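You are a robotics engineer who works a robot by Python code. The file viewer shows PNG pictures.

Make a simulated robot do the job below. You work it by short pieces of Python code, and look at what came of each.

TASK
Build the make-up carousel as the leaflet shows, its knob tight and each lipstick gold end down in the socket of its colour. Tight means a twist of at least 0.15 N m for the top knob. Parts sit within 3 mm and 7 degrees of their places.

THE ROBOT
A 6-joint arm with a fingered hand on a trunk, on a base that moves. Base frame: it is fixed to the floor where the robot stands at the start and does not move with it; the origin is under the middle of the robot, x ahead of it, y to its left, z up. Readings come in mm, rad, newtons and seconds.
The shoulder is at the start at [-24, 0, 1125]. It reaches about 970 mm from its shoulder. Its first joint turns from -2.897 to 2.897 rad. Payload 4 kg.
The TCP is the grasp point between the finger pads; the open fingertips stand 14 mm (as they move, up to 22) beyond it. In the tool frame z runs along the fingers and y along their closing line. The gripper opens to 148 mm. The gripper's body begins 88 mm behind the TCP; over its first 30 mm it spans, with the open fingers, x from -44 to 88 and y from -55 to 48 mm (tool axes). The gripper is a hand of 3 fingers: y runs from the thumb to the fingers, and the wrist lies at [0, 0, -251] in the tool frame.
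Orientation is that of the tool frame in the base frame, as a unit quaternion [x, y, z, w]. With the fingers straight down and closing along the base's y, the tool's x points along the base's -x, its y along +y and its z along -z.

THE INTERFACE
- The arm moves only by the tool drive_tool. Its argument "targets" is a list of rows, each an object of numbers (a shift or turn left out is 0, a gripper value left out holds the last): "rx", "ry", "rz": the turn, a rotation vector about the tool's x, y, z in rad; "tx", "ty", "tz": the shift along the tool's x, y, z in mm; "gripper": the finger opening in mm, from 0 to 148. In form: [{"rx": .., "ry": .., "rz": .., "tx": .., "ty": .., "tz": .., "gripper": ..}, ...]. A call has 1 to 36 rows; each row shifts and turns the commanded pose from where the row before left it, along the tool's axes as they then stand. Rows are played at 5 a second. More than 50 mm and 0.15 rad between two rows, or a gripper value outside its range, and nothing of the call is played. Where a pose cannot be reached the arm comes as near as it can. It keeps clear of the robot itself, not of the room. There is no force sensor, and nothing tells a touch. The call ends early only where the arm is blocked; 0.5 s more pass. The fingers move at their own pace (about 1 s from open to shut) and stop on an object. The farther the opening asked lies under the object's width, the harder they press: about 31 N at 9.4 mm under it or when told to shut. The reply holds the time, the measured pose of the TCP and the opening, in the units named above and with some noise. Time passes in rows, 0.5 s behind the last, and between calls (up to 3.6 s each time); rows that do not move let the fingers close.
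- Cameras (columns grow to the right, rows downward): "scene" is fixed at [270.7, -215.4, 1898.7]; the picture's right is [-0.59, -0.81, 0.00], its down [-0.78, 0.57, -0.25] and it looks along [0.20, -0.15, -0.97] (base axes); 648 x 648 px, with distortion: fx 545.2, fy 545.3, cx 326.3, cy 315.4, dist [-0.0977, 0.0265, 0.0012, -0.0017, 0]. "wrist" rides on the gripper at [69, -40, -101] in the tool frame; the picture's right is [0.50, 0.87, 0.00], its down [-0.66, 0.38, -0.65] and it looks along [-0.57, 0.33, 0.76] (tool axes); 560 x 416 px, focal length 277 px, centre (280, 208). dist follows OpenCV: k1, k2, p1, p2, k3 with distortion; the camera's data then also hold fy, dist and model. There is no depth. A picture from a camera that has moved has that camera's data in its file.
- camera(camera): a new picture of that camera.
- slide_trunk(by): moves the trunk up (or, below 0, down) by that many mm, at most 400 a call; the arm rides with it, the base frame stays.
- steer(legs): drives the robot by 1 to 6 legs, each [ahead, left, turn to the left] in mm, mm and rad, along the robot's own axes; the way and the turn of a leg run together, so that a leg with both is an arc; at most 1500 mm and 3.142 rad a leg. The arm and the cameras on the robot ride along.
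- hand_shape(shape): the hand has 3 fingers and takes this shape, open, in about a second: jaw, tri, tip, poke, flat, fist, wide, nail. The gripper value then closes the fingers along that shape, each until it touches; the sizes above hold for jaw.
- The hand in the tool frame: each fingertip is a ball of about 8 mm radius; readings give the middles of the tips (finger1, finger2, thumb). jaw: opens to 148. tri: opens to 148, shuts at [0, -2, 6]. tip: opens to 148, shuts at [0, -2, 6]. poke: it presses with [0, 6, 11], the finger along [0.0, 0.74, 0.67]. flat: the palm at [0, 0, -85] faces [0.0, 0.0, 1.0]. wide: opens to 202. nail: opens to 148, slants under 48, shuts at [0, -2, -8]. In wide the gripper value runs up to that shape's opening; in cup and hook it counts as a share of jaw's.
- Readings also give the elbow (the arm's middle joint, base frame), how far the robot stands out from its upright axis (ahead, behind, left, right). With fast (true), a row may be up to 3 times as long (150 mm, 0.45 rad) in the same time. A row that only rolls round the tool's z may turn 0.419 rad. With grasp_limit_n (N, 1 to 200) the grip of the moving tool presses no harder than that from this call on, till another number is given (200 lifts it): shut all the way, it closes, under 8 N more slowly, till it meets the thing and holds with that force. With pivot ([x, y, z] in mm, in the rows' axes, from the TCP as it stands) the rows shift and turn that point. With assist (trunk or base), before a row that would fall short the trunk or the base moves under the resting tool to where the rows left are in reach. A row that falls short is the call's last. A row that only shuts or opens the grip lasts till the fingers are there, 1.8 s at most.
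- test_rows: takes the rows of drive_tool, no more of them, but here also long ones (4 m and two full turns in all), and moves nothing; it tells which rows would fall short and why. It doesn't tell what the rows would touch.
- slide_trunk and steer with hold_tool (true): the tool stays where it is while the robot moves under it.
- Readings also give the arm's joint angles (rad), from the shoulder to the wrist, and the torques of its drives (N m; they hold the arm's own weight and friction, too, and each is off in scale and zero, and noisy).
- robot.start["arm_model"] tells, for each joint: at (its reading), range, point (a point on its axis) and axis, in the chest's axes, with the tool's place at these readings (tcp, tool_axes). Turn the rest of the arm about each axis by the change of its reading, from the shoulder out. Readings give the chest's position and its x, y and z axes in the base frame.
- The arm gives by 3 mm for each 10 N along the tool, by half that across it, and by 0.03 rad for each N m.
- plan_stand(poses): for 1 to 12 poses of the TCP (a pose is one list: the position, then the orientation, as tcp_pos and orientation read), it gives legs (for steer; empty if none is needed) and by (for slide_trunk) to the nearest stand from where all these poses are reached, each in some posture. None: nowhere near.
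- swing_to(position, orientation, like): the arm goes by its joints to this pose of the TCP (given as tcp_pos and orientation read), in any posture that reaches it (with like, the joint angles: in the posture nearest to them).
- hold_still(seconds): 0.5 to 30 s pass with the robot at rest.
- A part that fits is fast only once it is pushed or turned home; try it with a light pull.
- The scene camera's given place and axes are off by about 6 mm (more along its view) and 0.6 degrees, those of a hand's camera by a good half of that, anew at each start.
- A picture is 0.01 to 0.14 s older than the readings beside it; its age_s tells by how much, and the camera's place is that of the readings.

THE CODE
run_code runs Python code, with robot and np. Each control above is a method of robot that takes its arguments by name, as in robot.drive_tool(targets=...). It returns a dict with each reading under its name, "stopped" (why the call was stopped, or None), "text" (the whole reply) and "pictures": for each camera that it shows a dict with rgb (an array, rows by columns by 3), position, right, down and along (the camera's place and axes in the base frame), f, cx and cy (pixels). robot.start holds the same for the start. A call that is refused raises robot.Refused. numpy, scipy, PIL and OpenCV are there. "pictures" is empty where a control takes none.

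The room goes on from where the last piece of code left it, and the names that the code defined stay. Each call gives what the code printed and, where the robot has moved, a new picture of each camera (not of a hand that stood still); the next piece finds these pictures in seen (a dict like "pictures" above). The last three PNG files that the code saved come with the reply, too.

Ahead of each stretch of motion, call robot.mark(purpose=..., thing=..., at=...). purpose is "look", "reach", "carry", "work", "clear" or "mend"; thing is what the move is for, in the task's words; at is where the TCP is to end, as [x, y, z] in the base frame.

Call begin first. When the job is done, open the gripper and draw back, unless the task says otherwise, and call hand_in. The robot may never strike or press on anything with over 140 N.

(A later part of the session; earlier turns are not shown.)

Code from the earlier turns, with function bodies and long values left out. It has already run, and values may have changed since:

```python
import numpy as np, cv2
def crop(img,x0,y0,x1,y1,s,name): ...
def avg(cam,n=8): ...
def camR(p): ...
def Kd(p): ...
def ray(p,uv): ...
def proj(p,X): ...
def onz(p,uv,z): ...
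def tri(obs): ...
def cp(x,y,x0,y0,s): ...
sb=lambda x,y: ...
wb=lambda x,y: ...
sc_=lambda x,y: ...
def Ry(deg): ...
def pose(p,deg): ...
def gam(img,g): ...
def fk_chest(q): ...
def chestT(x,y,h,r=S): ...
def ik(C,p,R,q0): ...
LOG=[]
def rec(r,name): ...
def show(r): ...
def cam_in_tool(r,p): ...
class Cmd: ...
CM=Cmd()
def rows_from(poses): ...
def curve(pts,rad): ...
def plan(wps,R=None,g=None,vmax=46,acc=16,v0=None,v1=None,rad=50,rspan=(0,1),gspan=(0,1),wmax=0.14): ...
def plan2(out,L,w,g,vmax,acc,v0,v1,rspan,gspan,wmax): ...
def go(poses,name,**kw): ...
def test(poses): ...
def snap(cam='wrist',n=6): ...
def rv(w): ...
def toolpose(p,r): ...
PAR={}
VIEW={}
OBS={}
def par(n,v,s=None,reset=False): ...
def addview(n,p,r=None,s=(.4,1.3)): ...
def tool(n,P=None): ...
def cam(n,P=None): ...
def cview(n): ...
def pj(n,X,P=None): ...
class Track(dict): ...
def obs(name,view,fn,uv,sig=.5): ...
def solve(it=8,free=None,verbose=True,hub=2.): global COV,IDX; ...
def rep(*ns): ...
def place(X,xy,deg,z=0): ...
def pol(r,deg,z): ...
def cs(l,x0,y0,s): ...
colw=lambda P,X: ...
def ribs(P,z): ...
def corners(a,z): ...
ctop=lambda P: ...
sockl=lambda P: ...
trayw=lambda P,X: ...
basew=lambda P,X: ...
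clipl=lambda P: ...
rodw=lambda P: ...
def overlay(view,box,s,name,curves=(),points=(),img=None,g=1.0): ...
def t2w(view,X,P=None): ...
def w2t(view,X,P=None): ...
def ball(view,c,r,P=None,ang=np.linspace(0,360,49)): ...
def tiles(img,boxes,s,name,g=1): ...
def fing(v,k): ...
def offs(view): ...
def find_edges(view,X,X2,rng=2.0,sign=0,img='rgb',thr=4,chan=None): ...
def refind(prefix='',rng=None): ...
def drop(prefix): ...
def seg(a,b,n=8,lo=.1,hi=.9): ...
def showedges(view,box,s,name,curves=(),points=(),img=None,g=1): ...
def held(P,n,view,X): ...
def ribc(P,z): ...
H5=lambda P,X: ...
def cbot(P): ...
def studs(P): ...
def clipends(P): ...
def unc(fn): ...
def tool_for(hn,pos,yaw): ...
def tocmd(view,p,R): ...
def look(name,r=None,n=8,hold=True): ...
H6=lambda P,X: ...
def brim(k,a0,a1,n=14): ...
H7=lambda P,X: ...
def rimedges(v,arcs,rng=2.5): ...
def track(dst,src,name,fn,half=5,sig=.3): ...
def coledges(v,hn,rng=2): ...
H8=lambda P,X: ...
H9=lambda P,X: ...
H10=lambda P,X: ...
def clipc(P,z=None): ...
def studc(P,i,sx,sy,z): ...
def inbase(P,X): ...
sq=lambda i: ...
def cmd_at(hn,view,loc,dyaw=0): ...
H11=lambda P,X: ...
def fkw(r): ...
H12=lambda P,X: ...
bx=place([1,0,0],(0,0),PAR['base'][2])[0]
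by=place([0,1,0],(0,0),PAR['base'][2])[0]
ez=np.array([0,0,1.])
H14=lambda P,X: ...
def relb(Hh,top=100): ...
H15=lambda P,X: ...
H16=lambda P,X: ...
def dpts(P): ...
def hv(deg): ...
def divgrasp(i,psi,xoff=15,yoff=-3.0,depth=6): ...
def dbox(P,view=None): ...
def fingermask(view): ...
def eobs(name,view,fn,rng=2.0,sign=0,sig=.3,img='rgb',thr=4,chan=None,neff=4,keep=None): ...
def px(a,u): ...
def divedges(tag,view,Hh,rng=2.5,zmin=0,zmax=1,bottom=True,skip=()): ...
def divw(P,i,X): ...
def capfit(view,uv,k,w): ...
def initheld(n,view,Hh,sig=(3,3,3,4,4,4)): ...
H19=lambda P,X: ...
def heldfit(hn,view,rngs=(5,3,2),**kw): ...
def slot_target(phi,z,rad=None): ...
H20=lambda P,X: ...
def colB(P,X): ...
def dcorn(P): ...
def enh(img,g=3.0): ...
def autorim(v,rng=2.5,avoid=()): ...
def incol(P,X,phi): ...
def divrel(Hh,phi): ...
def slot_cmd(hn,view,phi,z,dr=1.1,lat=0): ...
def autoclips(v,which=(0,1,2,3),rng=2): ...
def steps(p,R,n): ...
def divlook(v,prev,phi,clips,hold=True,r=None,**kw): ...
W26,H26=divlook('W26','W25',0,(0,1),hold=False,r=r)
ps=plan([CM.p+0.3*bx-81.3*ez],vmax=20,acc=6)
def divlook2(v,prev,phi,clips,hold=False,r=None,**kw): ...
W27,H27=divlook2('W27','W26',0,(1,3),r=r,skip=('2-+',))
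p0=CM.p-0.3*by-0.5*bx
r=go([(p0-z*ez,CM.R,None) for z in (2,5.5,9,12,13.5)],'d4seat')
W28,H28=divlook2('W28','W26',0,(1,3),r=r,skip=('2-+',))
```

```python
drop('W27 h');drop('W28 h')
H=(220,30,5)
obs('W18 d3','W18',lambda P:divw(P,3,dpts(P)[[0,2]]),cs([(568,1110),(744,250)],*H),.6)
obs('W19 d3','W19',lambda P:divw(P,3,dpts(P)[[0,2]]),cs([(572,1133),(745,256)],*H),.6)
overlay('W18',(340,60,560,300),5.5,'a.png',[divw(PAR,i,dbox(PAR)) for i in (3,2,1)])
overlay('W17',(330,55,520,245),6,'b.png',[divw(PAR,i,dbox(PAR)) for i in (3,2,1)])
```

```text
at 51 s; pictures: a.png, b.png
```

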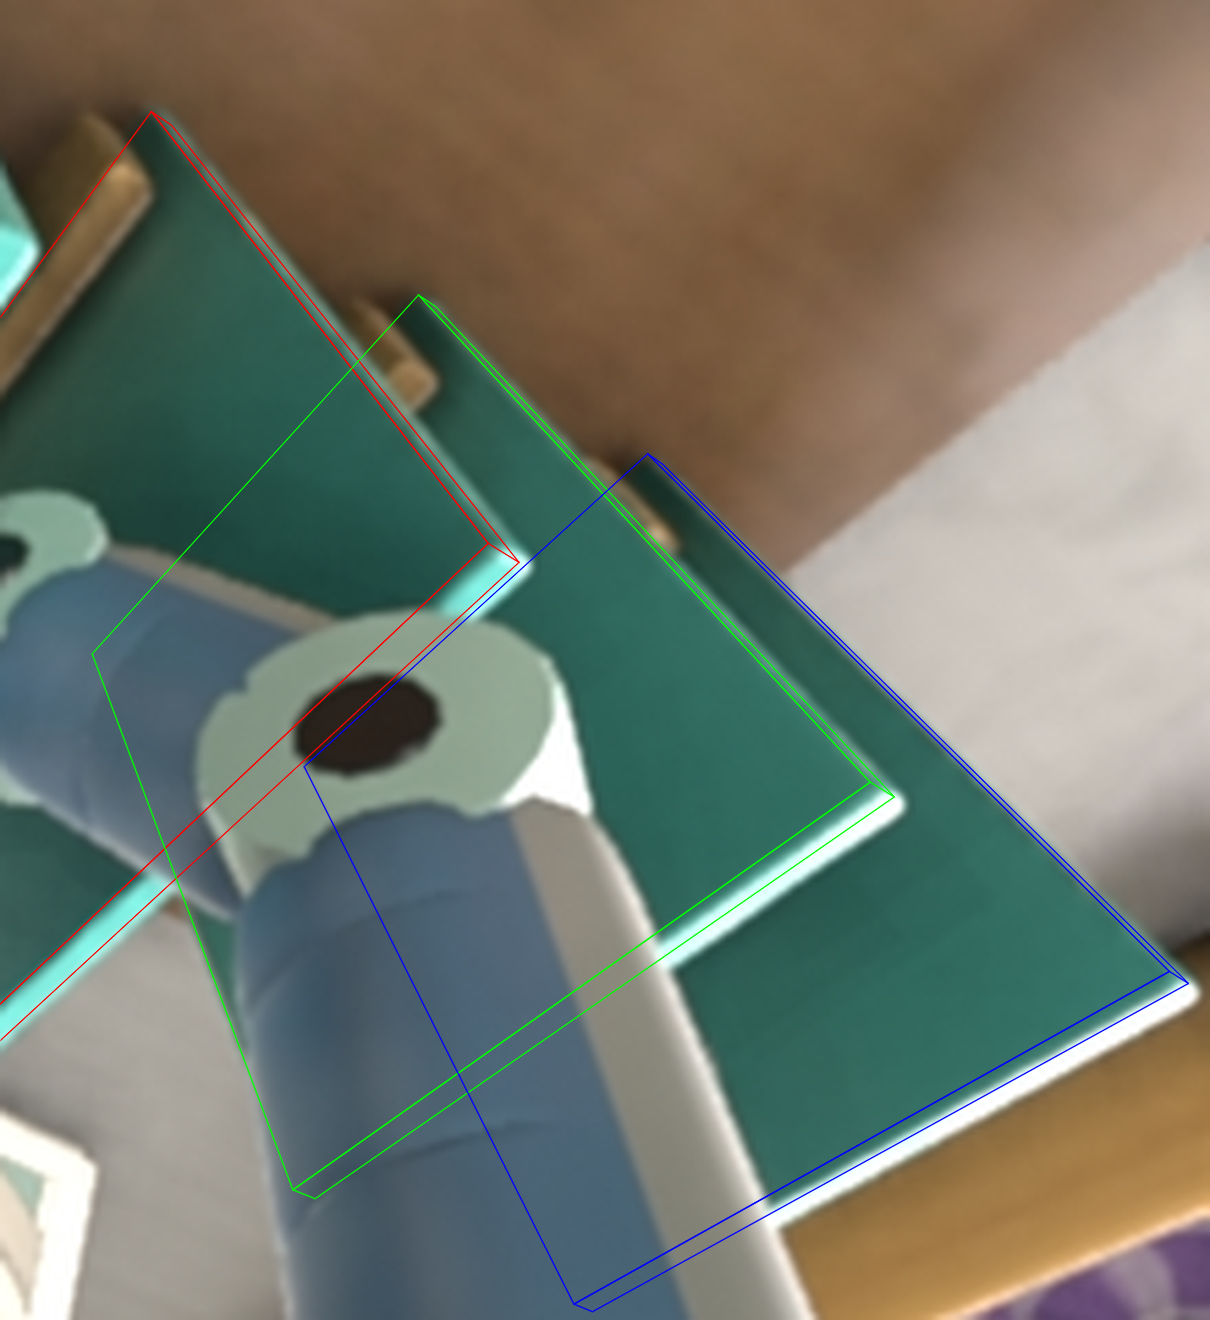

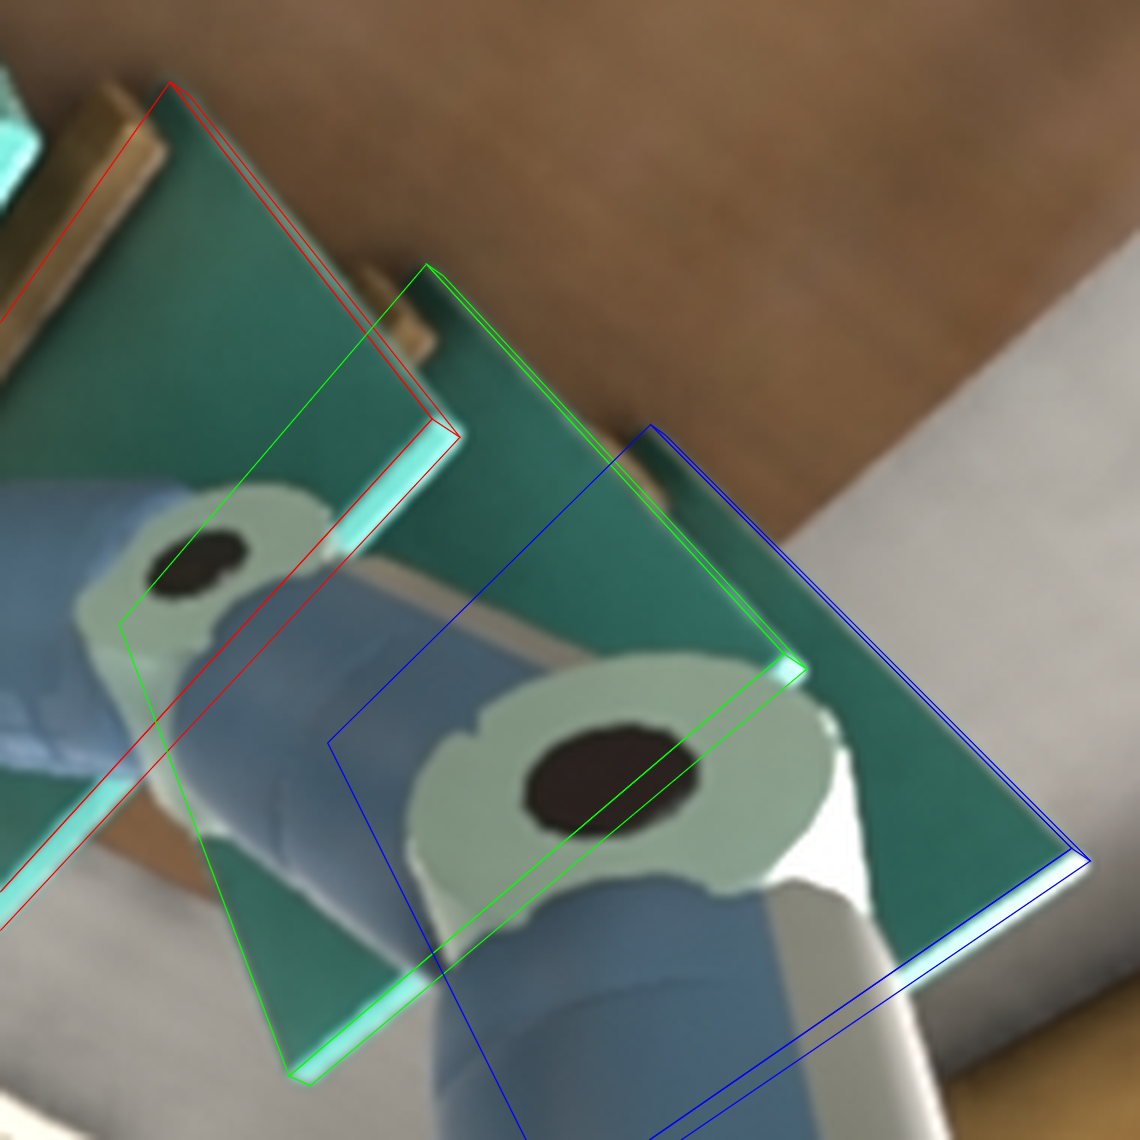

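```python
for i,a,b_ in ((3,(520,559),(452,423)),(2,(895,797),(797,659)),(1,(1190,988),(1082,853))):
    obs(f'W18 dt{i}','W18',lambda P,i=i:divw(P,i,dpts(P)[1]),cp(*a,340,60,5.5),.5);obs(f'W17 dt{i}','W17',lambda P,i=i:divw(P,i,dpts(P)[1]),cp(*b_,330,55,6),.5)
solve(verbose=False);rep('dL','dH','d3','dl3','d2','dl2','d1','dl1','zm')
def divgrasp(i,psi,plane=0,xoff=15.5,yoff=-3.0,depth=8):
    """plane: tool angle of the divider's inner end"""
    top=divw(PAR,i,[0,0,PAR['dH'][0]])[0];R=Ry(psi)
    o=place([xoff,yoff if plane==0 else -yoff,0],(0,0),plane)[0]
    return top-[0,0,depth]-R.apply(o),R
OFFD=np.array([1.0,-1.3,0.6])
g,Rg=divgrasp(3,-19.4);print(g)
p0=CM.p.copy()
robot.mark(purpose='clear',thing='divider',at=[float(p0[0]),float(p0[1]),930])
r=go([(p0+1.2*ez,CM.R,None),(p0+1.2*ez,CM.R,22.)],'d4open')
robot.mark(purpose='reach',thing='divider',at=[float(x) for x in g])
ps=plan([p0+[0,0,70],g-OFFD+[0,0,75],g-OFFD],R=Rg,g=28,rad=[42,42],rspan=(.12,.8),gspan=(.15,.3),acc=12,v1=2)
r=go(ps,'pred3')
W29=look('W29',r,hold=False)
for it in range(2):
    divedges('W29 e3','W29',lambda P,X:divw(P,3,X),bottom=False);solve(verbose=False)
print(w2t('W29',divw(PAR,3,dpts(PAR))))
showedges('W29',(220,30,400,260),5,'a.png',[divw(PAR,2,dbox(PAR))])
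S29=snap('scene');addview('S29',S29);crop(S29['rgb'],430,170,530,275,9,'b.png')
```

```text
dL [32.35] +- [0.14]
dH [97.44] +- [0.46]
d3 [ 664.33 -131.55  -19.44] +- [0.58 0.39 0.27]
dl3 [1.91] +- [0.24]
d2 [679.56 -88.1  -19.11] +- [0.66 0.75 0.46]
dl2 [1.23] +- [0.44]
d1 [694.55 -45.57 -19.36] +- [0.74 1.11 0.98]
dl1 [0.99] +- [0.58]
zm [787.] +- [0.44]
[ 681.03 -130.81  876.44]
d4open rows 2 stopped None t 52.8 cmd [ 512.27 -798.91  886.2 ] err [-0.27 -0.69 -0.9 ] rot err mrad [-1.52 -4.28 -3.29] gap 21.6
   tips [[16.7, 9.0, 6.6], [-16.2, 9.8, 5.2], [-0.2, -19.1, 6.6]] j [0.405, 1.045, 0.0, 0.806, 0.054, 1.203, -1.616] tq [1.79, -26.74, -0.79, -8.41, 0.1, 0.09, 0.08]
pred3 rows 21 stopped None t 57.4 cmd [ 680.03 -129.51  875.84] err [ 0.97  0.21 -1.54] rot err mrad [-1.97  0.34  1.06] gap 28.0
   tips [[19.2, 11.2, 5.6], [-19.1, 10.3, 6.2], [0.6, -22.1, 6.7]] j [-0.689, 0.944, 0.0, 1.093, -0.103, 1.005, -0.916] tq [-1.11, -25.95, -0.96, -7.93, 0.14, 0.01, 0.04]
W29 offs [ 0.86 -0.67 -1.38] [-2.62  0.61  1.72] tips [[19.2, 11.2, 5.6], [-19.1, 10.3, 6.2], [0.6, -22.1, 6.7]] gap 28.0 tq [-1.11, -25.95, -0.96, -7.93, 0.14, 0.01, 0.04]
[[-16.74  -4.16  -9.56]
 [ 47.94  -3.9   -9.59]
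 [ 47.98  -7.09  87.69]
 [-16.69  -7.35  87.72]]
at 57 s; pictures: scene, wrist, a.png, b.png
```

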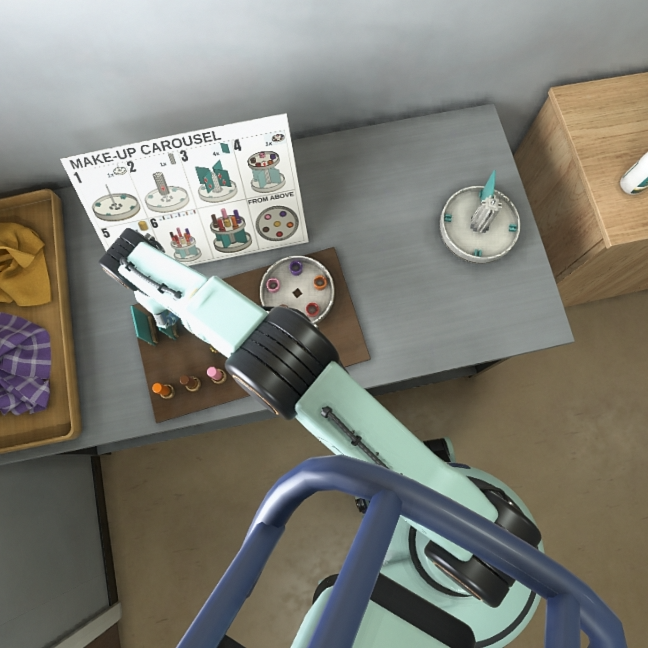

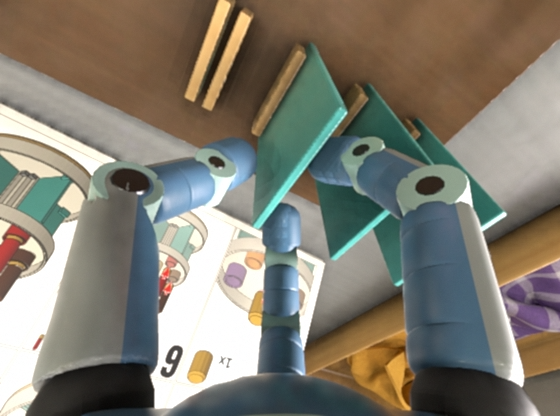

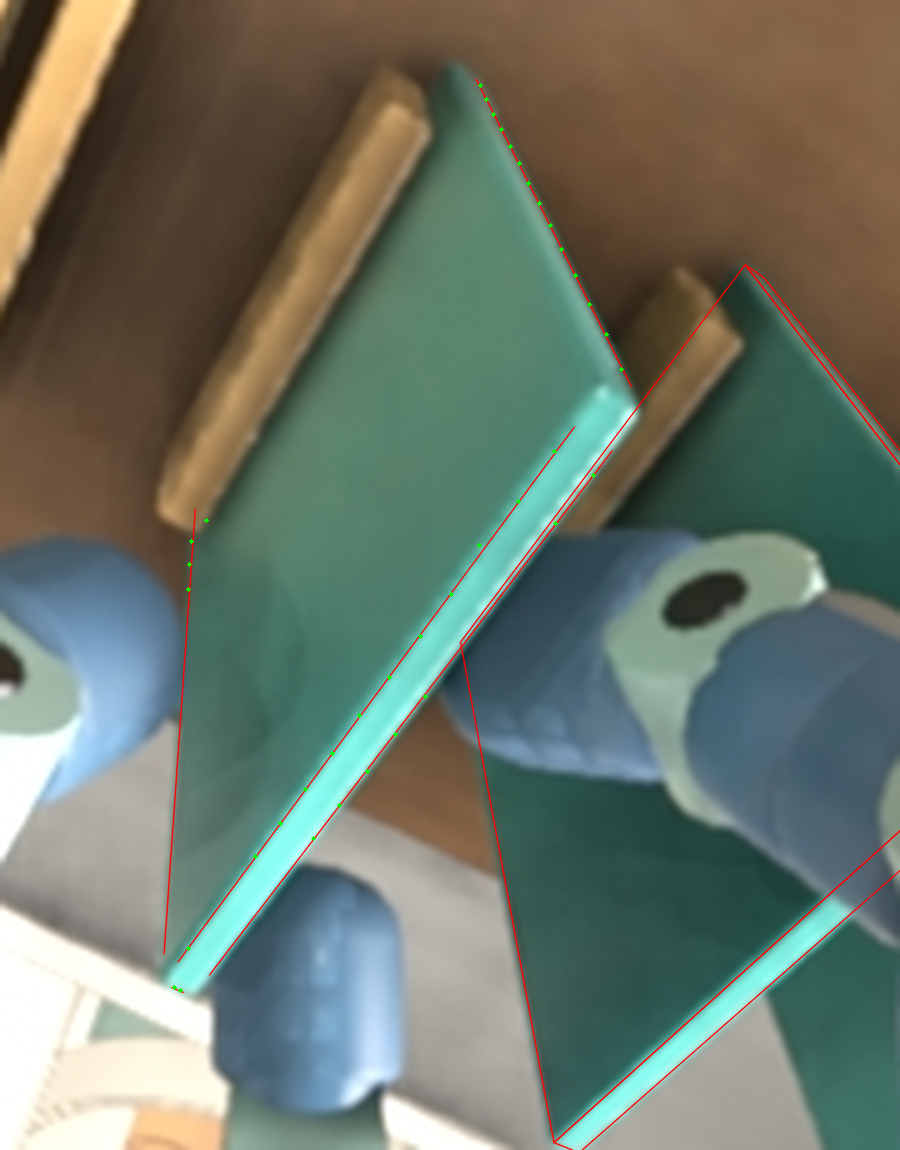

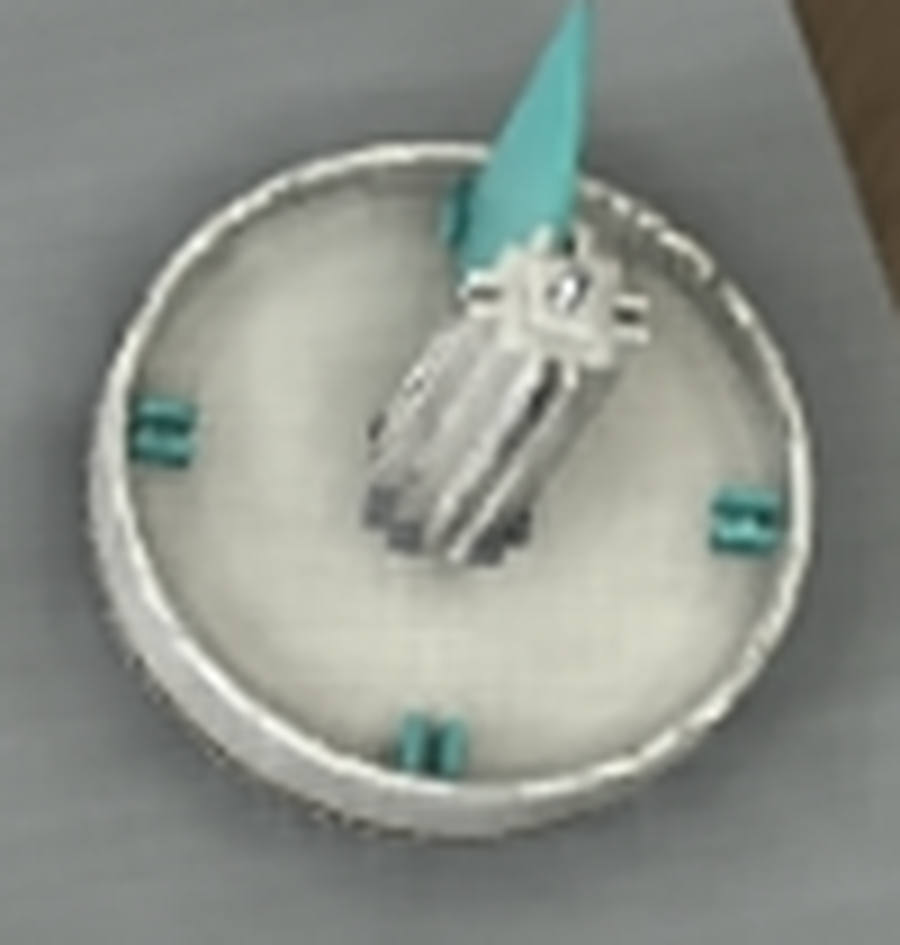

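```python
p=CM.p+CM.R.apply([0,-1.6,-1.2])
r=go([(p,CM.R,16.),(p,CM.R,0.)],'d3close')
W30=look('W30',r,hold=False)
initheld('h30','W30',lambda P,X:divw(P,3,X));H30=heldfit('h30','W30',bottom=False);print(PAR['h30'])
showedges('W30',(220,30,400,260),4,'a.png')
```

```text
d3close rows 2 stopped None t 58.9 cmd [ 679.5  -131.02  877.04] err [ 2.5  -0.38  0.16] rot err mrad [-1.97  0.34  1.06] gap 3.2
   tips [[5.4, 5.3, 6.0], [-6.7, 5.1, 4.6], [-0.7, -9.9, 5.6]] j [-0.688, 0.939, 0.0, 1.096, -0.101, 1.007, -0.92] tq [-1.47, -24.84, -0.56, -8.09, 0.1, 0.0, 0.11]
W30 offs [ 2.39  0.01 -0.34] [-1.57 -0.19  0.84] tips [[5.4, 5.3, 6.0], [-6.7, 5.1, 4.6], [-0.7, -9.9, 5.6]] gap 3.2 tq [-1.47, -24.84, -0.56, -8.09, 0.1, 0.0, 0.11]
[14.18 -5.24 90.1   1.21 -0.75  0.52]
at 59 s; pictures: scene, wrist, a.png
```

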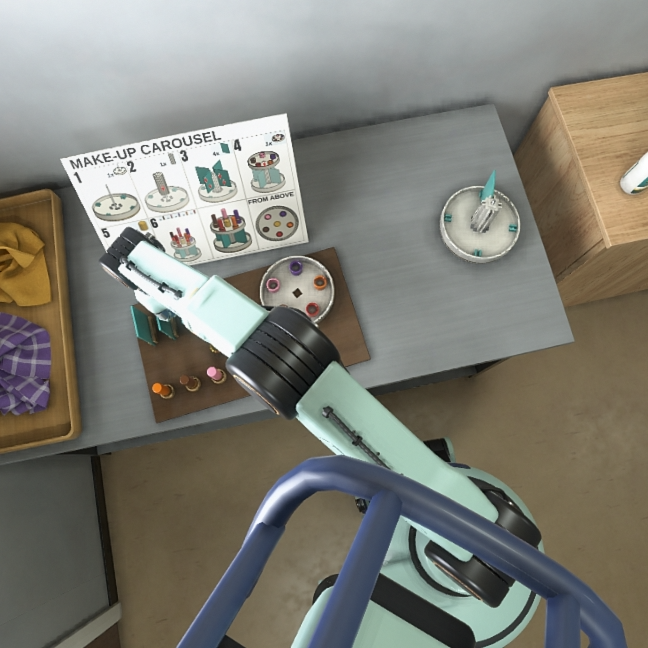

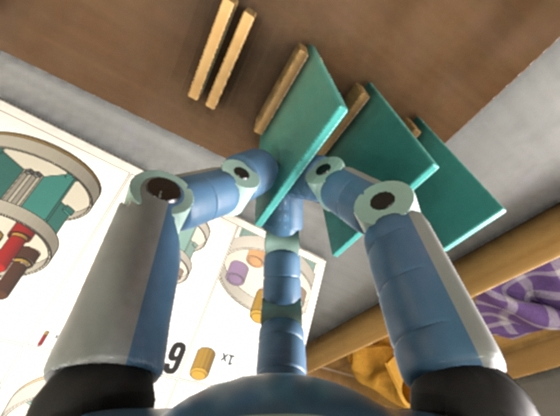

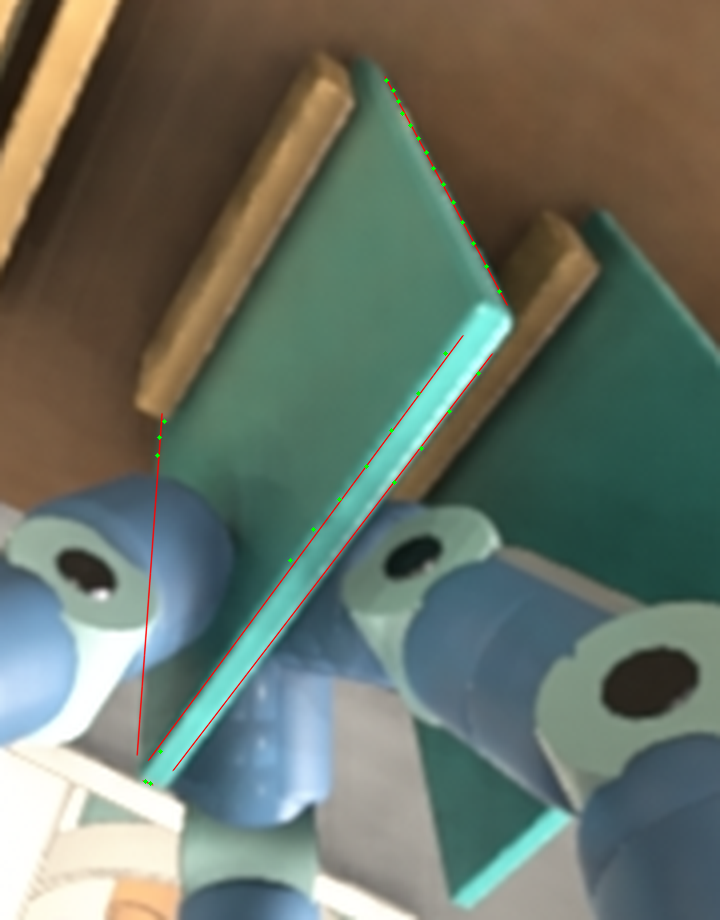

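```python
def carry_div(hn,phi,name,guess):
    par('hg',guess,None,True)
    pos,yw=slot_target(phi,106,PAR['ca'][0]+2.2+PAR['dL'][0]);p,R=tool_for('hg',pos,yw);p=p-np.array([.8,-.9,.5])
    robot.mark(purpose='carry',thing='divider',at=[float(x) for x in p-[0,0,106]])
    d=(CM.p-p)*[1,1,0];d/=np.linalg.norm(d)
    ps=plan([CM.p+[0,0,80],p+d*200+[0,0,27],p+[0,0,27],p],R=R,rad=[45,100,22],rspan=(.1,.9),acc=11,v1=2)
    return ps
ps=carry_div('h30',-90,'d3carry',[13.8,-3,89.5,0.2,-1,0]);test(ps)
r=go(ps,'d3carry')
W31=look('W31',r);par('h31',PAR['hg'],(3,3,2,4,4,4))
autorim('W31');solve(free=['vt_W31','vr_W31'],verbose=False);H31=heldfit('h31','W31',(8,5,3,2));autoclips('W31',(3,0));solve(verbose=False);print(PAR['h31']);divrel(H31,-90)
showedges('W31',(195,0,420,240),5,'b.png',[H31(PAR,dbox(PAR))],img=W31['dark'])
def colview(v,Hh,name='a.png',box=(275,0,365,75),s=14):
    overlay(v,box,s,name,[Hh(PAR,dbox(PAR))],points=[colB(PAR,np.r_[ribc(PAR,PAR['cH'][0]),corners(PAR['ca'][0],PAR['cH'][0])]),rodw(PAR)[1:]],img=enh(VIEW[v]['p']['dark'],1.5))
colview('W31',H31)
```

```text
23 every row is in reach
fingertips at the last pose, as now bent (base frame): [[432.0, -801.0, 988.0], [423.0, -810.0, 989.0], [418.0, -794.0, 988.0]]
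d3carry rows 23 stopped None t 63.9 cmd [ 423.91 -801.21  993.68] err [-1.81  0.91  1.52] rot err mrad [ 0.01  1.59 -2.28] gap 2.9
   tips [[3.6, 4.3, 4.8], [-5.1, 5.3, 4.0], [0.1, -8.7, 4.8]] j [0.529, 0.693, 0.0, 1.197, 0.093, 1.138, -0.195] tq [1.56, -23.25, -0.69, -8.33, 0.07, 0.04, 0.12]
W31 offs [-1.28  0.05  1.4 ] [-1.19  1.62 -1.37] tips [[3.6, 4.3, 4.8], [-5.1, 5.3, 4.0], [0.1, -8.7, 4.8]] gap 2.9 tq [1.89, -23.47, -1.09, -8.37, 0.14, 0.1, 0.06]
[13.76 -2.97 89.75  0.57 -1.41  0.76]
   inner foot [ 15.71  -1.47 106.45] [0.32 0.32 0.73]
   outer foot [ 80.37  -2.34 107.01] [0.37 0.25 0.74]
   inner top [ 14.87  -0.8  203.52] [0.38 0.39 0.65]
at 64 s; pictures: scene, wrist, b.png, a.png
```

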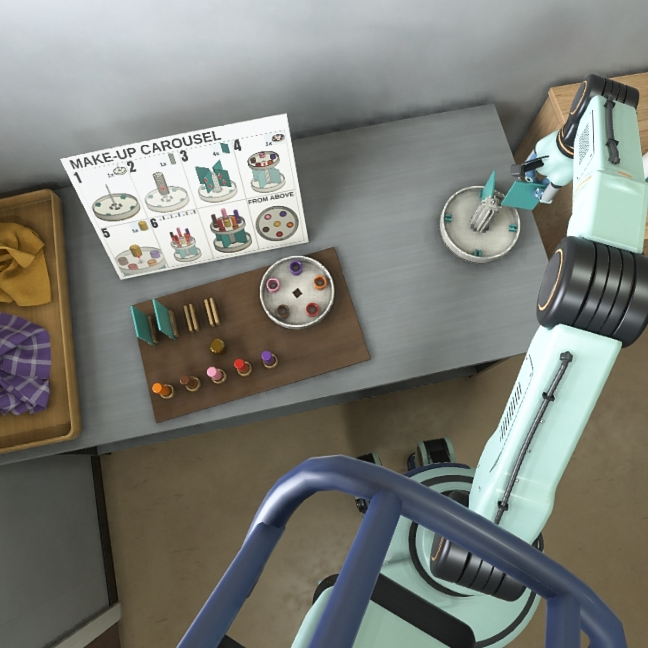

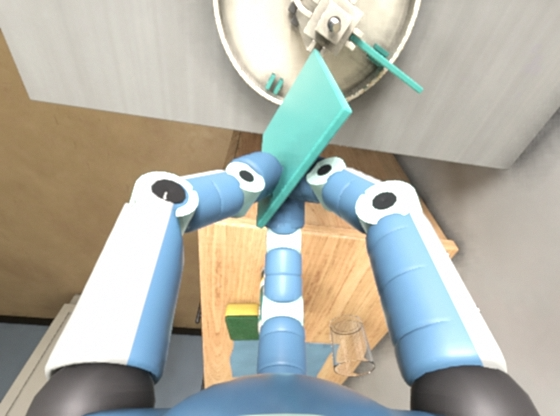

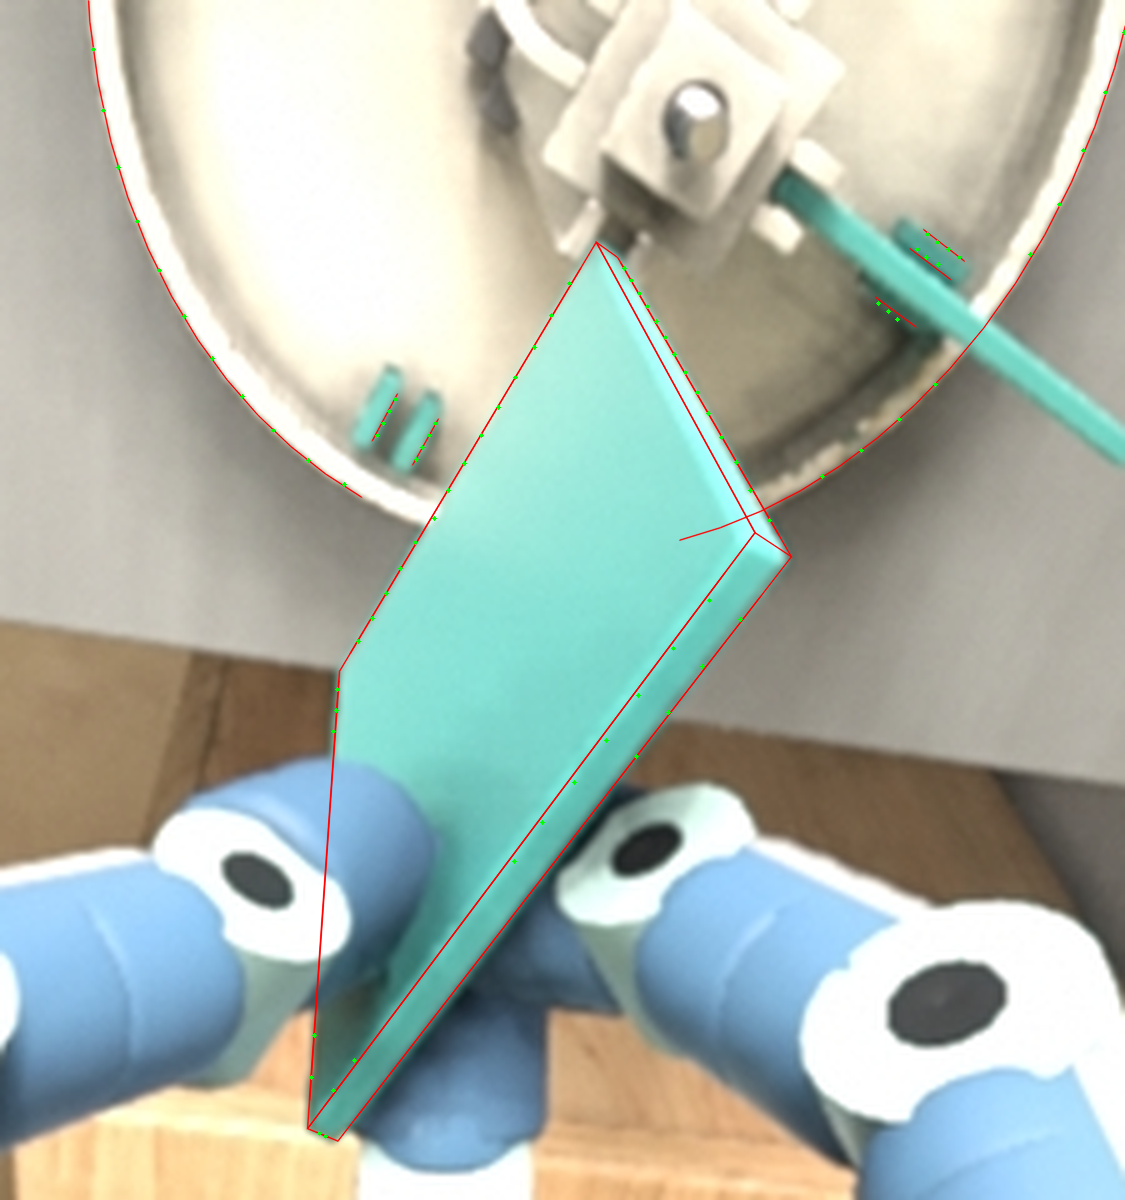

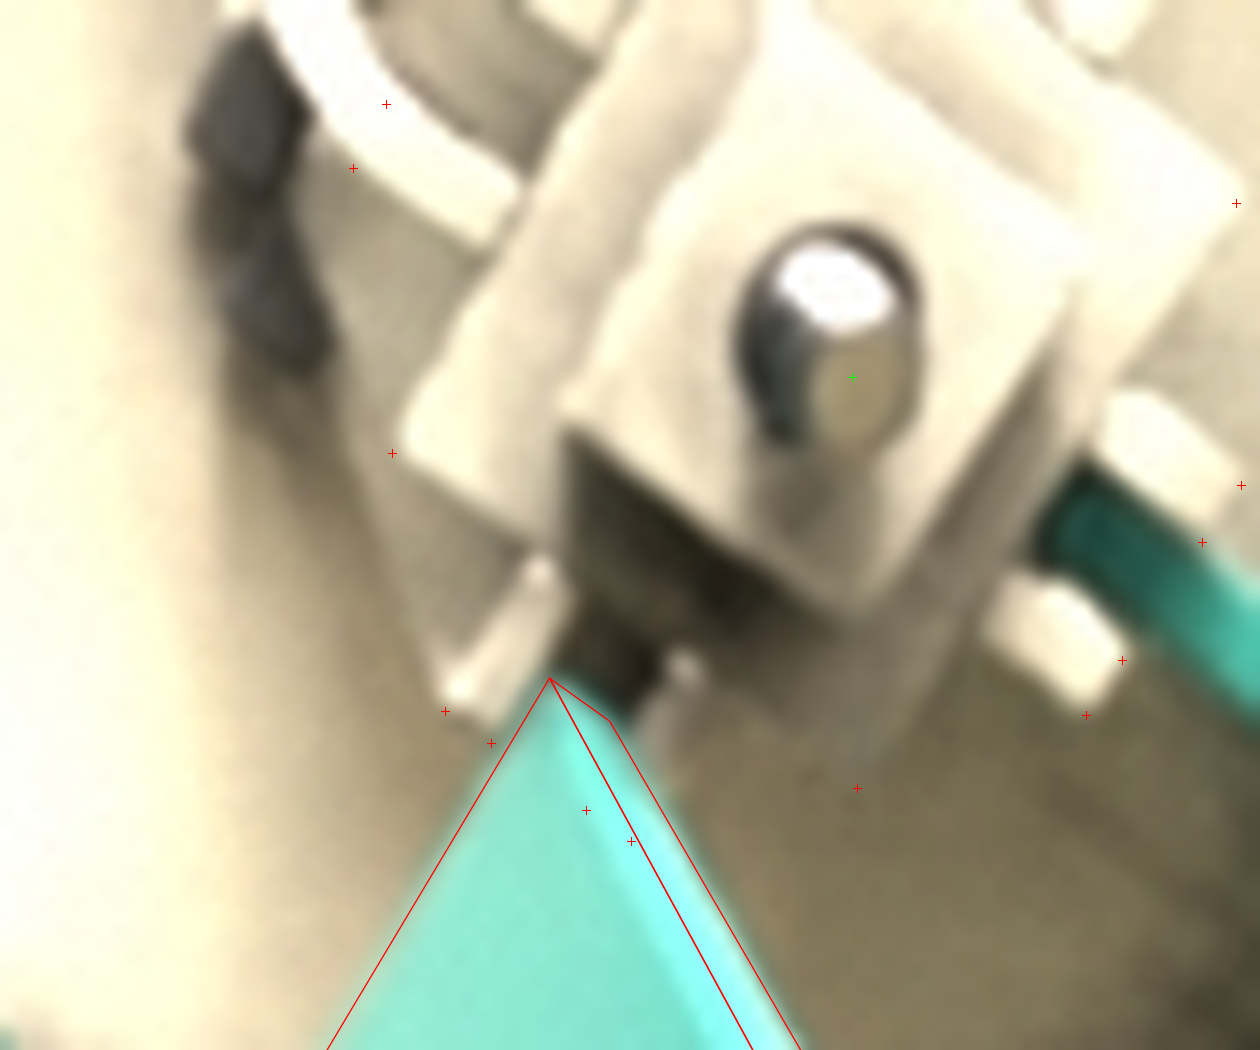

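```python
def colobs(v,ribidx,ribuv,coridx,coruv,box=(275,0,14)):
    for k in list(OBS):
        if k.endswith(' colobs') or k=='W20 ribs': OBS.pop(k)
    obs(v+' colobs',v,lambda P:colB(P,np.r_[ribc(P,P['cH'][0])[ribidx],corners(P['ca'][0],P['cH'][0])[coridx]]),cs(list(ribuv)+list(coruv),*box),.45)
drop('W31 clp0')
colobs('W31',[15,14,8,9,10,11],[(440,697),(490,728),(1245,478),(1205,530),(1133,650),(1090,710)],[0,2],[(395,440),(1250,195)])
solve(verbose=False);rep('colb','mt','base');divrel(H31,-90)
p,R=slot_cmd('h31','W31',-90,102.5,2.1);print(p-CM.p,(R*CM.R.inv()).as_rotvec())
r=go(steps(p,R,2),'d3align')
def coltrack(v,prev,idx,cor):
    track(v,prev,v+' coltrk',lambda P:colB(P,np.r_[ribc(P,P['cH'][0])[idx],corners(P['ca'][0],P['cH'][0])[cor]]),half=4,sig=.35)
W32,H32=divlook('W32','W31',-90,(3,),hold=False,r=r)
coltrack('W32','W31',[9,10],[0,2]);solve(verbose=False);print(PAR['h32']);divrel(H32,-90)
colview('W32',H32)
```

```text
colb [ 0.1   0.27  0.06  0.17 -0.87] +- [0.34 0.35 0.32 0.33 0.29]
mt [-0.87 -0.19  1.21] +- [0.29 0.2  0.58]
base [ 467.11 -756.06  -45.3 ] +- [0.29 0.15 0.06]
   inner foot [ 16.19  -1.27 106.31] [0.21 0.28 0.7 ]
   outer foot [ 80.51  -2.31 106.87] [0.39 0.25 0.71]
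   inner top [ 15.35  -0.62 203.39] [0.24 0.32 0.63]
[ 1.42 -0.62 -4.21] [ 0.   -0.01  0.02]
d3align rows 2 stopped None t 65.1 cmd [ 425.33 -801.83  989.47] err [-0.63  1.23  0.73] rot err mrad [-1.6  -2.88 -1.11] gap 2.9
   tips [[3.6, 4.3, 4.8], [-5.1, 5.3, 4.0], [0.1, -8.7, 4.8]] j [0.531, 0.7, 0.0, 1.197, 0.105, 1.124, -0.218] tq [2.39, -23.48, -0.64, -8.2, 0.26, 0.08, 0.01]
W32 offs [0.61 0.99 0.86] [-1.88 -1.93 -0.7 ] tips [[3.6, 4.3, 4.8], [-5.1, 5.3, 4.0], [0.1, -8.7, 4.8]] gap 2.9 tq [2.39, -23.48, -0.64, -8.2, 0.26, 0.08, 0.01]
[13.61 -2.82 89.56  0.52 -1.34  0.77]
   inner foot [ 13.6    1.07 102.5 ] [0.22 0.3  0.71]
   outer foot [ 77.96   1.04 102.35] [0.35 0.24 0.71]
   inner top [ 13.84   0.73 199.44] [0.25 0.33 0.63]
at 65 s; pictures: scene, wrist, a.png
```

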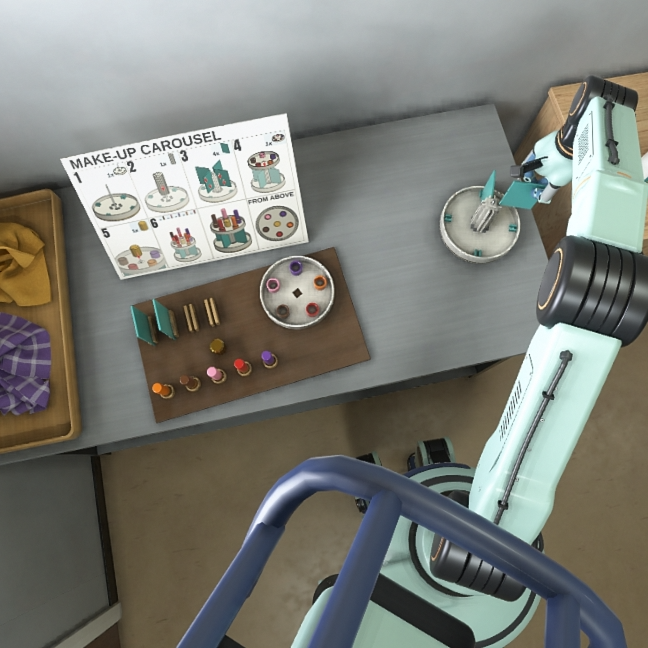

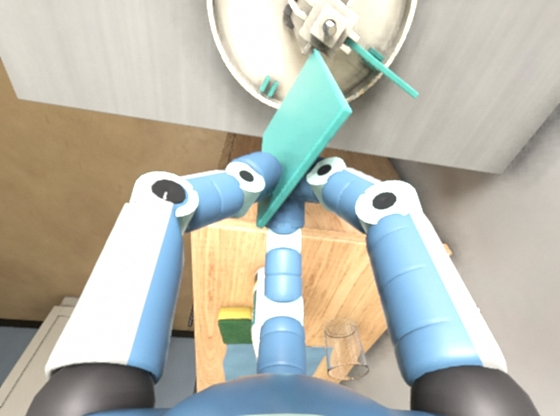

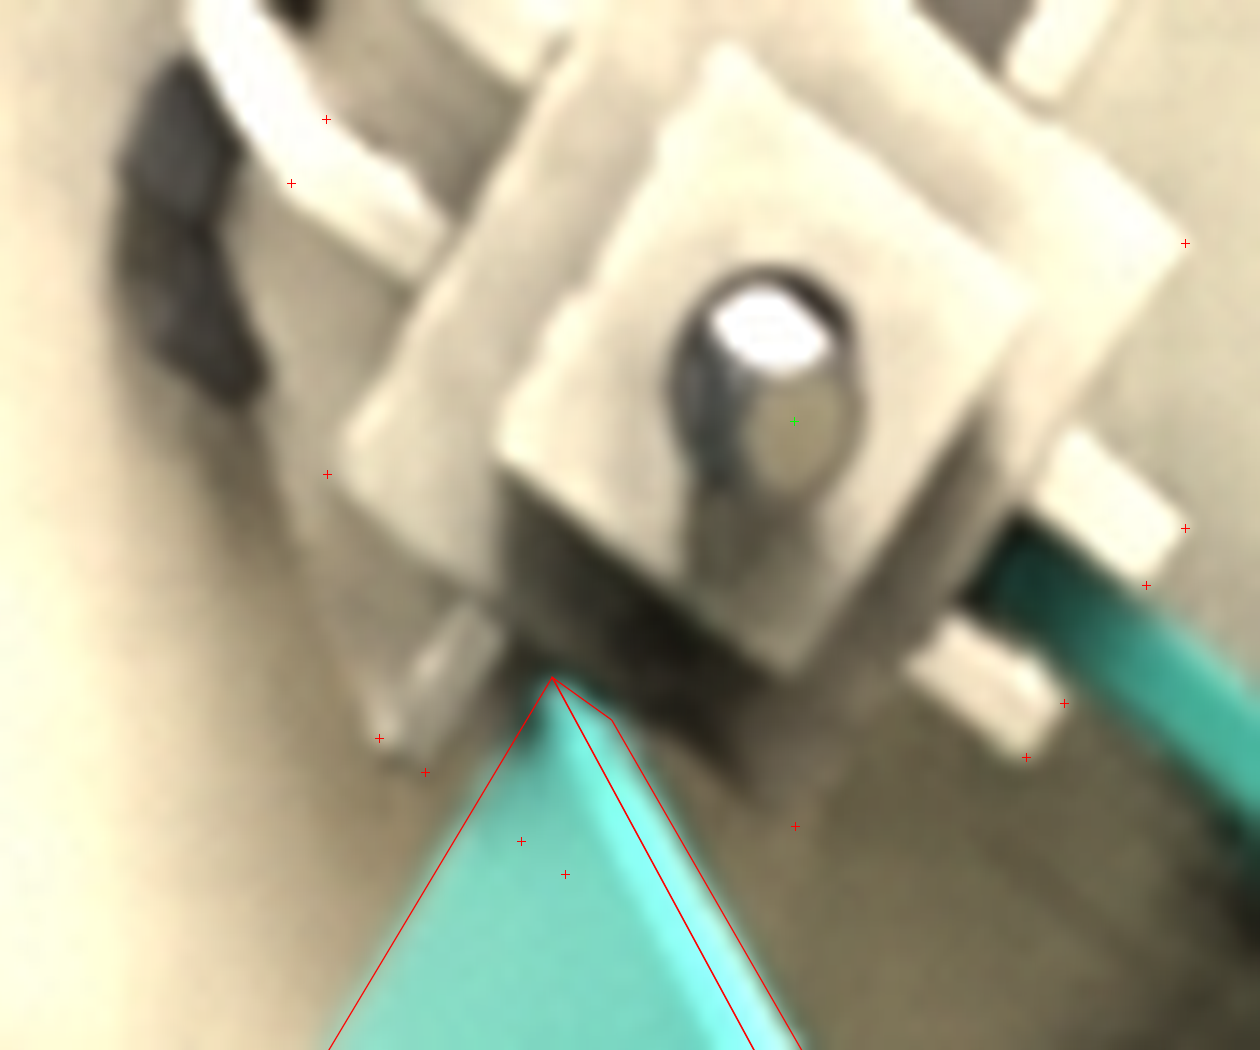

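```python
def chestC(r):
    U,_,Vt=np.linalg.svd(np.array(r['chest axes']).T);C=np.eye(4);C[:3,:3]=U@Vt;C[:3,3]=r['chest position'];return C
C0=chestC(LOG[1][1]);prev=None
for n,r in LOG[1:]:
    q,e=ik(C0,r['cmd'][0],r['cmd'][1],r['joint angles']);ix=[0,1,3,4,5,6]
    print(f'{n:10s}','e',((np.array(r['joint angles'])-q)[ix]*1e3).round(1),' dq',None if prev is None else ((q-prev)[ix]*1e3).round(0), np.array(r['chest position'])-C0[:3,3]);prev=q
```

```text
precol     e [-3.3 -1.4 -7.2 -6.9 11.3  7.2]  dq None [0. 0. 0.]
colgrasp0  e [-0.7 -1.3 -3.7 -3.6  5.7  7.8]  dq [   2.  166.    3.  -33. -168.   18.] [0.  0.1 0. ]
colclose   e [-1.9 -4.7 -1.3 -2.5  4.8  7. ]  dq [ 1.  1. -3.  1.  2. -2.] [0.  0.1 0. ]
colcarry   e [ 0.7  2.9 -8.8  4.4  6.5 -0.7]  dq [ 882.  128. -800.  201.  660. -828.] [0. 0. 0.]
colabove   e [ 1.1 -0.1 -5.3  3.   7.5 -4.7]  dq [  40.   80. -113.  -31.   27.   19.] [0.  0.1 0. ]
colfine    e [ 2.5 -0.6 -1.3  2.5  2.2 -1.4]  dq [-1.  5. -0.  1. -9.  6.] [ 0.1 -0.1  0. ]
colstart   e [ 0.9 -1.8 -0.8  2.5  1.8 -0.4]  dq [ -1.   4.  14.  -0. -18.   1.] [0.  0.1 0. ]
coldown    e [ 0.2 -3.9  2.2  4.8  0.1 -1.7]  dq [  -8.  133.   60.    2. -193.    3.] [0.  0.1 0. ]
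colseat    e [  3.3 -15.   -1.4   5.5  10.9  -4.2]  dq [ -1.  21.   2.   0. -23.   1.] [-0.6  0.5 -0.1]
colseat2   e [  0.9 -13.1   0.7   1.    7.8  -0.9]  dq [  0.   7. -21.   1.  27.   2.] [-0.3  0.2  0. ]
colup      e [ 1.2 -1.4  1.  -0.6  0.9 -1.7]  dq [ -0. -17.   3.  -0.  14.   1.] [ 0.3 -0.1 -1.5]
colseat3   e [ 0.  -5.4 -2.8 -0.6  9.7 -0.4]  dq [-1. 11. -6. -0. -5.  1.] [-0.7 -0.2 -1.6]
colup2     e [-0.6 -0.9  1.6 -0.5 -0.3 -0.1]  dq [  1. -12.   1.  -0.  11.  -0.] [ 0.  -1.2 -1.3]
coltilt    e [-0.2 -2.8  0.2  0.1  3.2  3.1]  dq [  2.  -9.  22.   4. -28.  -0.] [ 0.1 -0.9 -1.2]
colseat4   e [ 0.2 -1.3 -3.2 -0.2  6.1  3.1]  dq [ -0.  12.  -1.   0. -12.  -0.] [ 0.1 -0.9 -1.2]
colpress   e [ 0.6 -5.9 -6.2 -0.3  8.8  5. ]  dq [ -0.   7.   3.   0. -10.   0.] [-0.6  0.8 -0.3]
colopen    e [ 0.2  0.  -5.8 -0.2  5.5  3.2]  dq [ 0. -8. -0. -0.  8. -0.] [ 0.   1.1 -0.4]
pred4      e [ 2.2 -3.   3.4 -0.6  0.1  2. ]  dq [-1030.     9.   -82.  -125.   103.   579.] [ 0.   1.1 -0.4]
d4down     e [ 1.5 -1.5  0.3 -0.9  1.7  1.1]  dq [  3.  57.   3.  -4. -61.  13.] [ 0.   1.1 -0.4]
d4close    e [ 0.7 -3.1 -0.6 -0.6  2.3  1.3]  dq [ 1.  5.  1. -0. -6. -0.] [ 0.   1.1 -0.4]
d4carry    e [  0.5   6.3 -15.    1.1  10.8  -2.6]  dq [1056.   21. -438.  199.  402. -685.] [ 0.   1.1 -0.4]
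d4align    e [ 1.3  1.  -7.5  3.8  4.5 -3.2]  dq [-31.  38. -64. -83.  52.  62.] [-0.1  1.1 -0.4]
d4align2   e [ 0.6 -3.2  0.8  0.4 -3.6 -0.8]  dq [ -4.  11. -21. -15.  18.   2.] [ 0.   1.2 -0.4]
d4align3   e [  0.2   8.3 -22.1   1.5  18.4   3.7]  dq [ 17.   5.  -3.  45.  -1. -23.] [ 0.   1.2 -0.4]
d4start    e [  0.4   5.8 -14.3   1.3  13.    4.5]  dq [ -0.   5.  15.   0. -21.  -1.] [ 0.   1.  -0.4]
d4slide    e [-0.3 -4.   2.9  2.7 -2.2  3.2]  dq [  -6.   82.   72.    2. -154.   -2.] [ 0.1  1.  -0.4]
d4seat     e [ 0.2 -3.8  0.3  2.3  0.2  3.9]  dq [ -1.  16.   8.   0. -23.  -1.] [ 0.   1.1 -0.4]
d4open     e [ 2.2 -1.1 -1.6  2.3  0.4  1.9]  dq [ 0. -2. -0. -0.  2.  0.] [ 0.   1.1 -0.4]
pred3      e [-1.1  1.9 -4.4 -3.2  3.2  1.7]  dq [-1091.  -104.   290.  -151.  -201.   700.] [ 0.   1.1 -0.4]
d3close    e [-1.9  1.7 -7.1 -1.4  6.4 -0.5]  dq [ 2. -5.  6.  0. -1. -2.] [ 0.   1.1 -0.4]
d3carry    e [-0.6 -6.3  5.1 -0.3  1.2  2.2]  dq [1216. -238.   89.  193.  136.  722.] [ 0.   1.1 -0.4]
d3align    e [-0.7 -4.1  1.   0.2  0.4  3. ]  dq [  2.   5.   4.  12. -13. -24.] [ 0.   1.2 -0.4]
at 65 s; pictures: none, as the robot has not moved
```

```python
def gdirs(phi): 
    return place([1,0,0],(0,0),PAR['base'][2]+phi)[0],place([0,1,0],(0,0),PAR['base'][2]+phi)[0]
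er,el=gdirs(-90)
r=go([(CM.p-1.0*el+1.1*er-0.7*ez,CM.R,None)],'d3align2')
W33,H33=divlook('W33','W32',-90,(3,),hold=False,r=r)
coltrack('W33','W32',[9,10],[0,2]);solve(verbose=False);print(PAR['h33']);divrel(H33,-90)
colview('W33',H33)
```

```text
d3align2 rows 1 stopped None t 65.6 cmd [ 423.85 -801.89  988.77] err [ 0.15 -0.31  1.73] rot err mrad [-2.38 -1.03 -1.11] gap 2.9
   tips [[3.6, 4.3, 4.8], [-5.1, 5.3, 4.0], [0.1, -8.7, 4.8]] j [0.532, 0.698, 0.0, 1.201, 0.105, 1.122, -0.222] tq [2.14, -23.9, -0.76, -8.37, 0.23, 0.04, 0.02]
W33 offs [ 1.11 -0.06  1.54] [-1.32 -1.23 -0.83] tips [[3.6, 4.3, 4.8], [-5.1, 5.3, 4.0], [0.1, -8.7, 4.8]] gap 2.9 tq [2.14, -23.9, -0.76, -8.37, 0.23, 0.04, 0.02]
[13.49 -2.81 89.58  0.58 -1.33  0.79]
   inner foot [ 14.82   0.29 102.22] [0.23 0.31 0.7 ]
   outer foot [ 79.24   0.18 102.05] [0.34 0.23 0.71]
   inner top [ 15.07   0.2  199.05] [0.26 0.34 0.62]
at 66 s; pictures: scene, wrist, a.png
```

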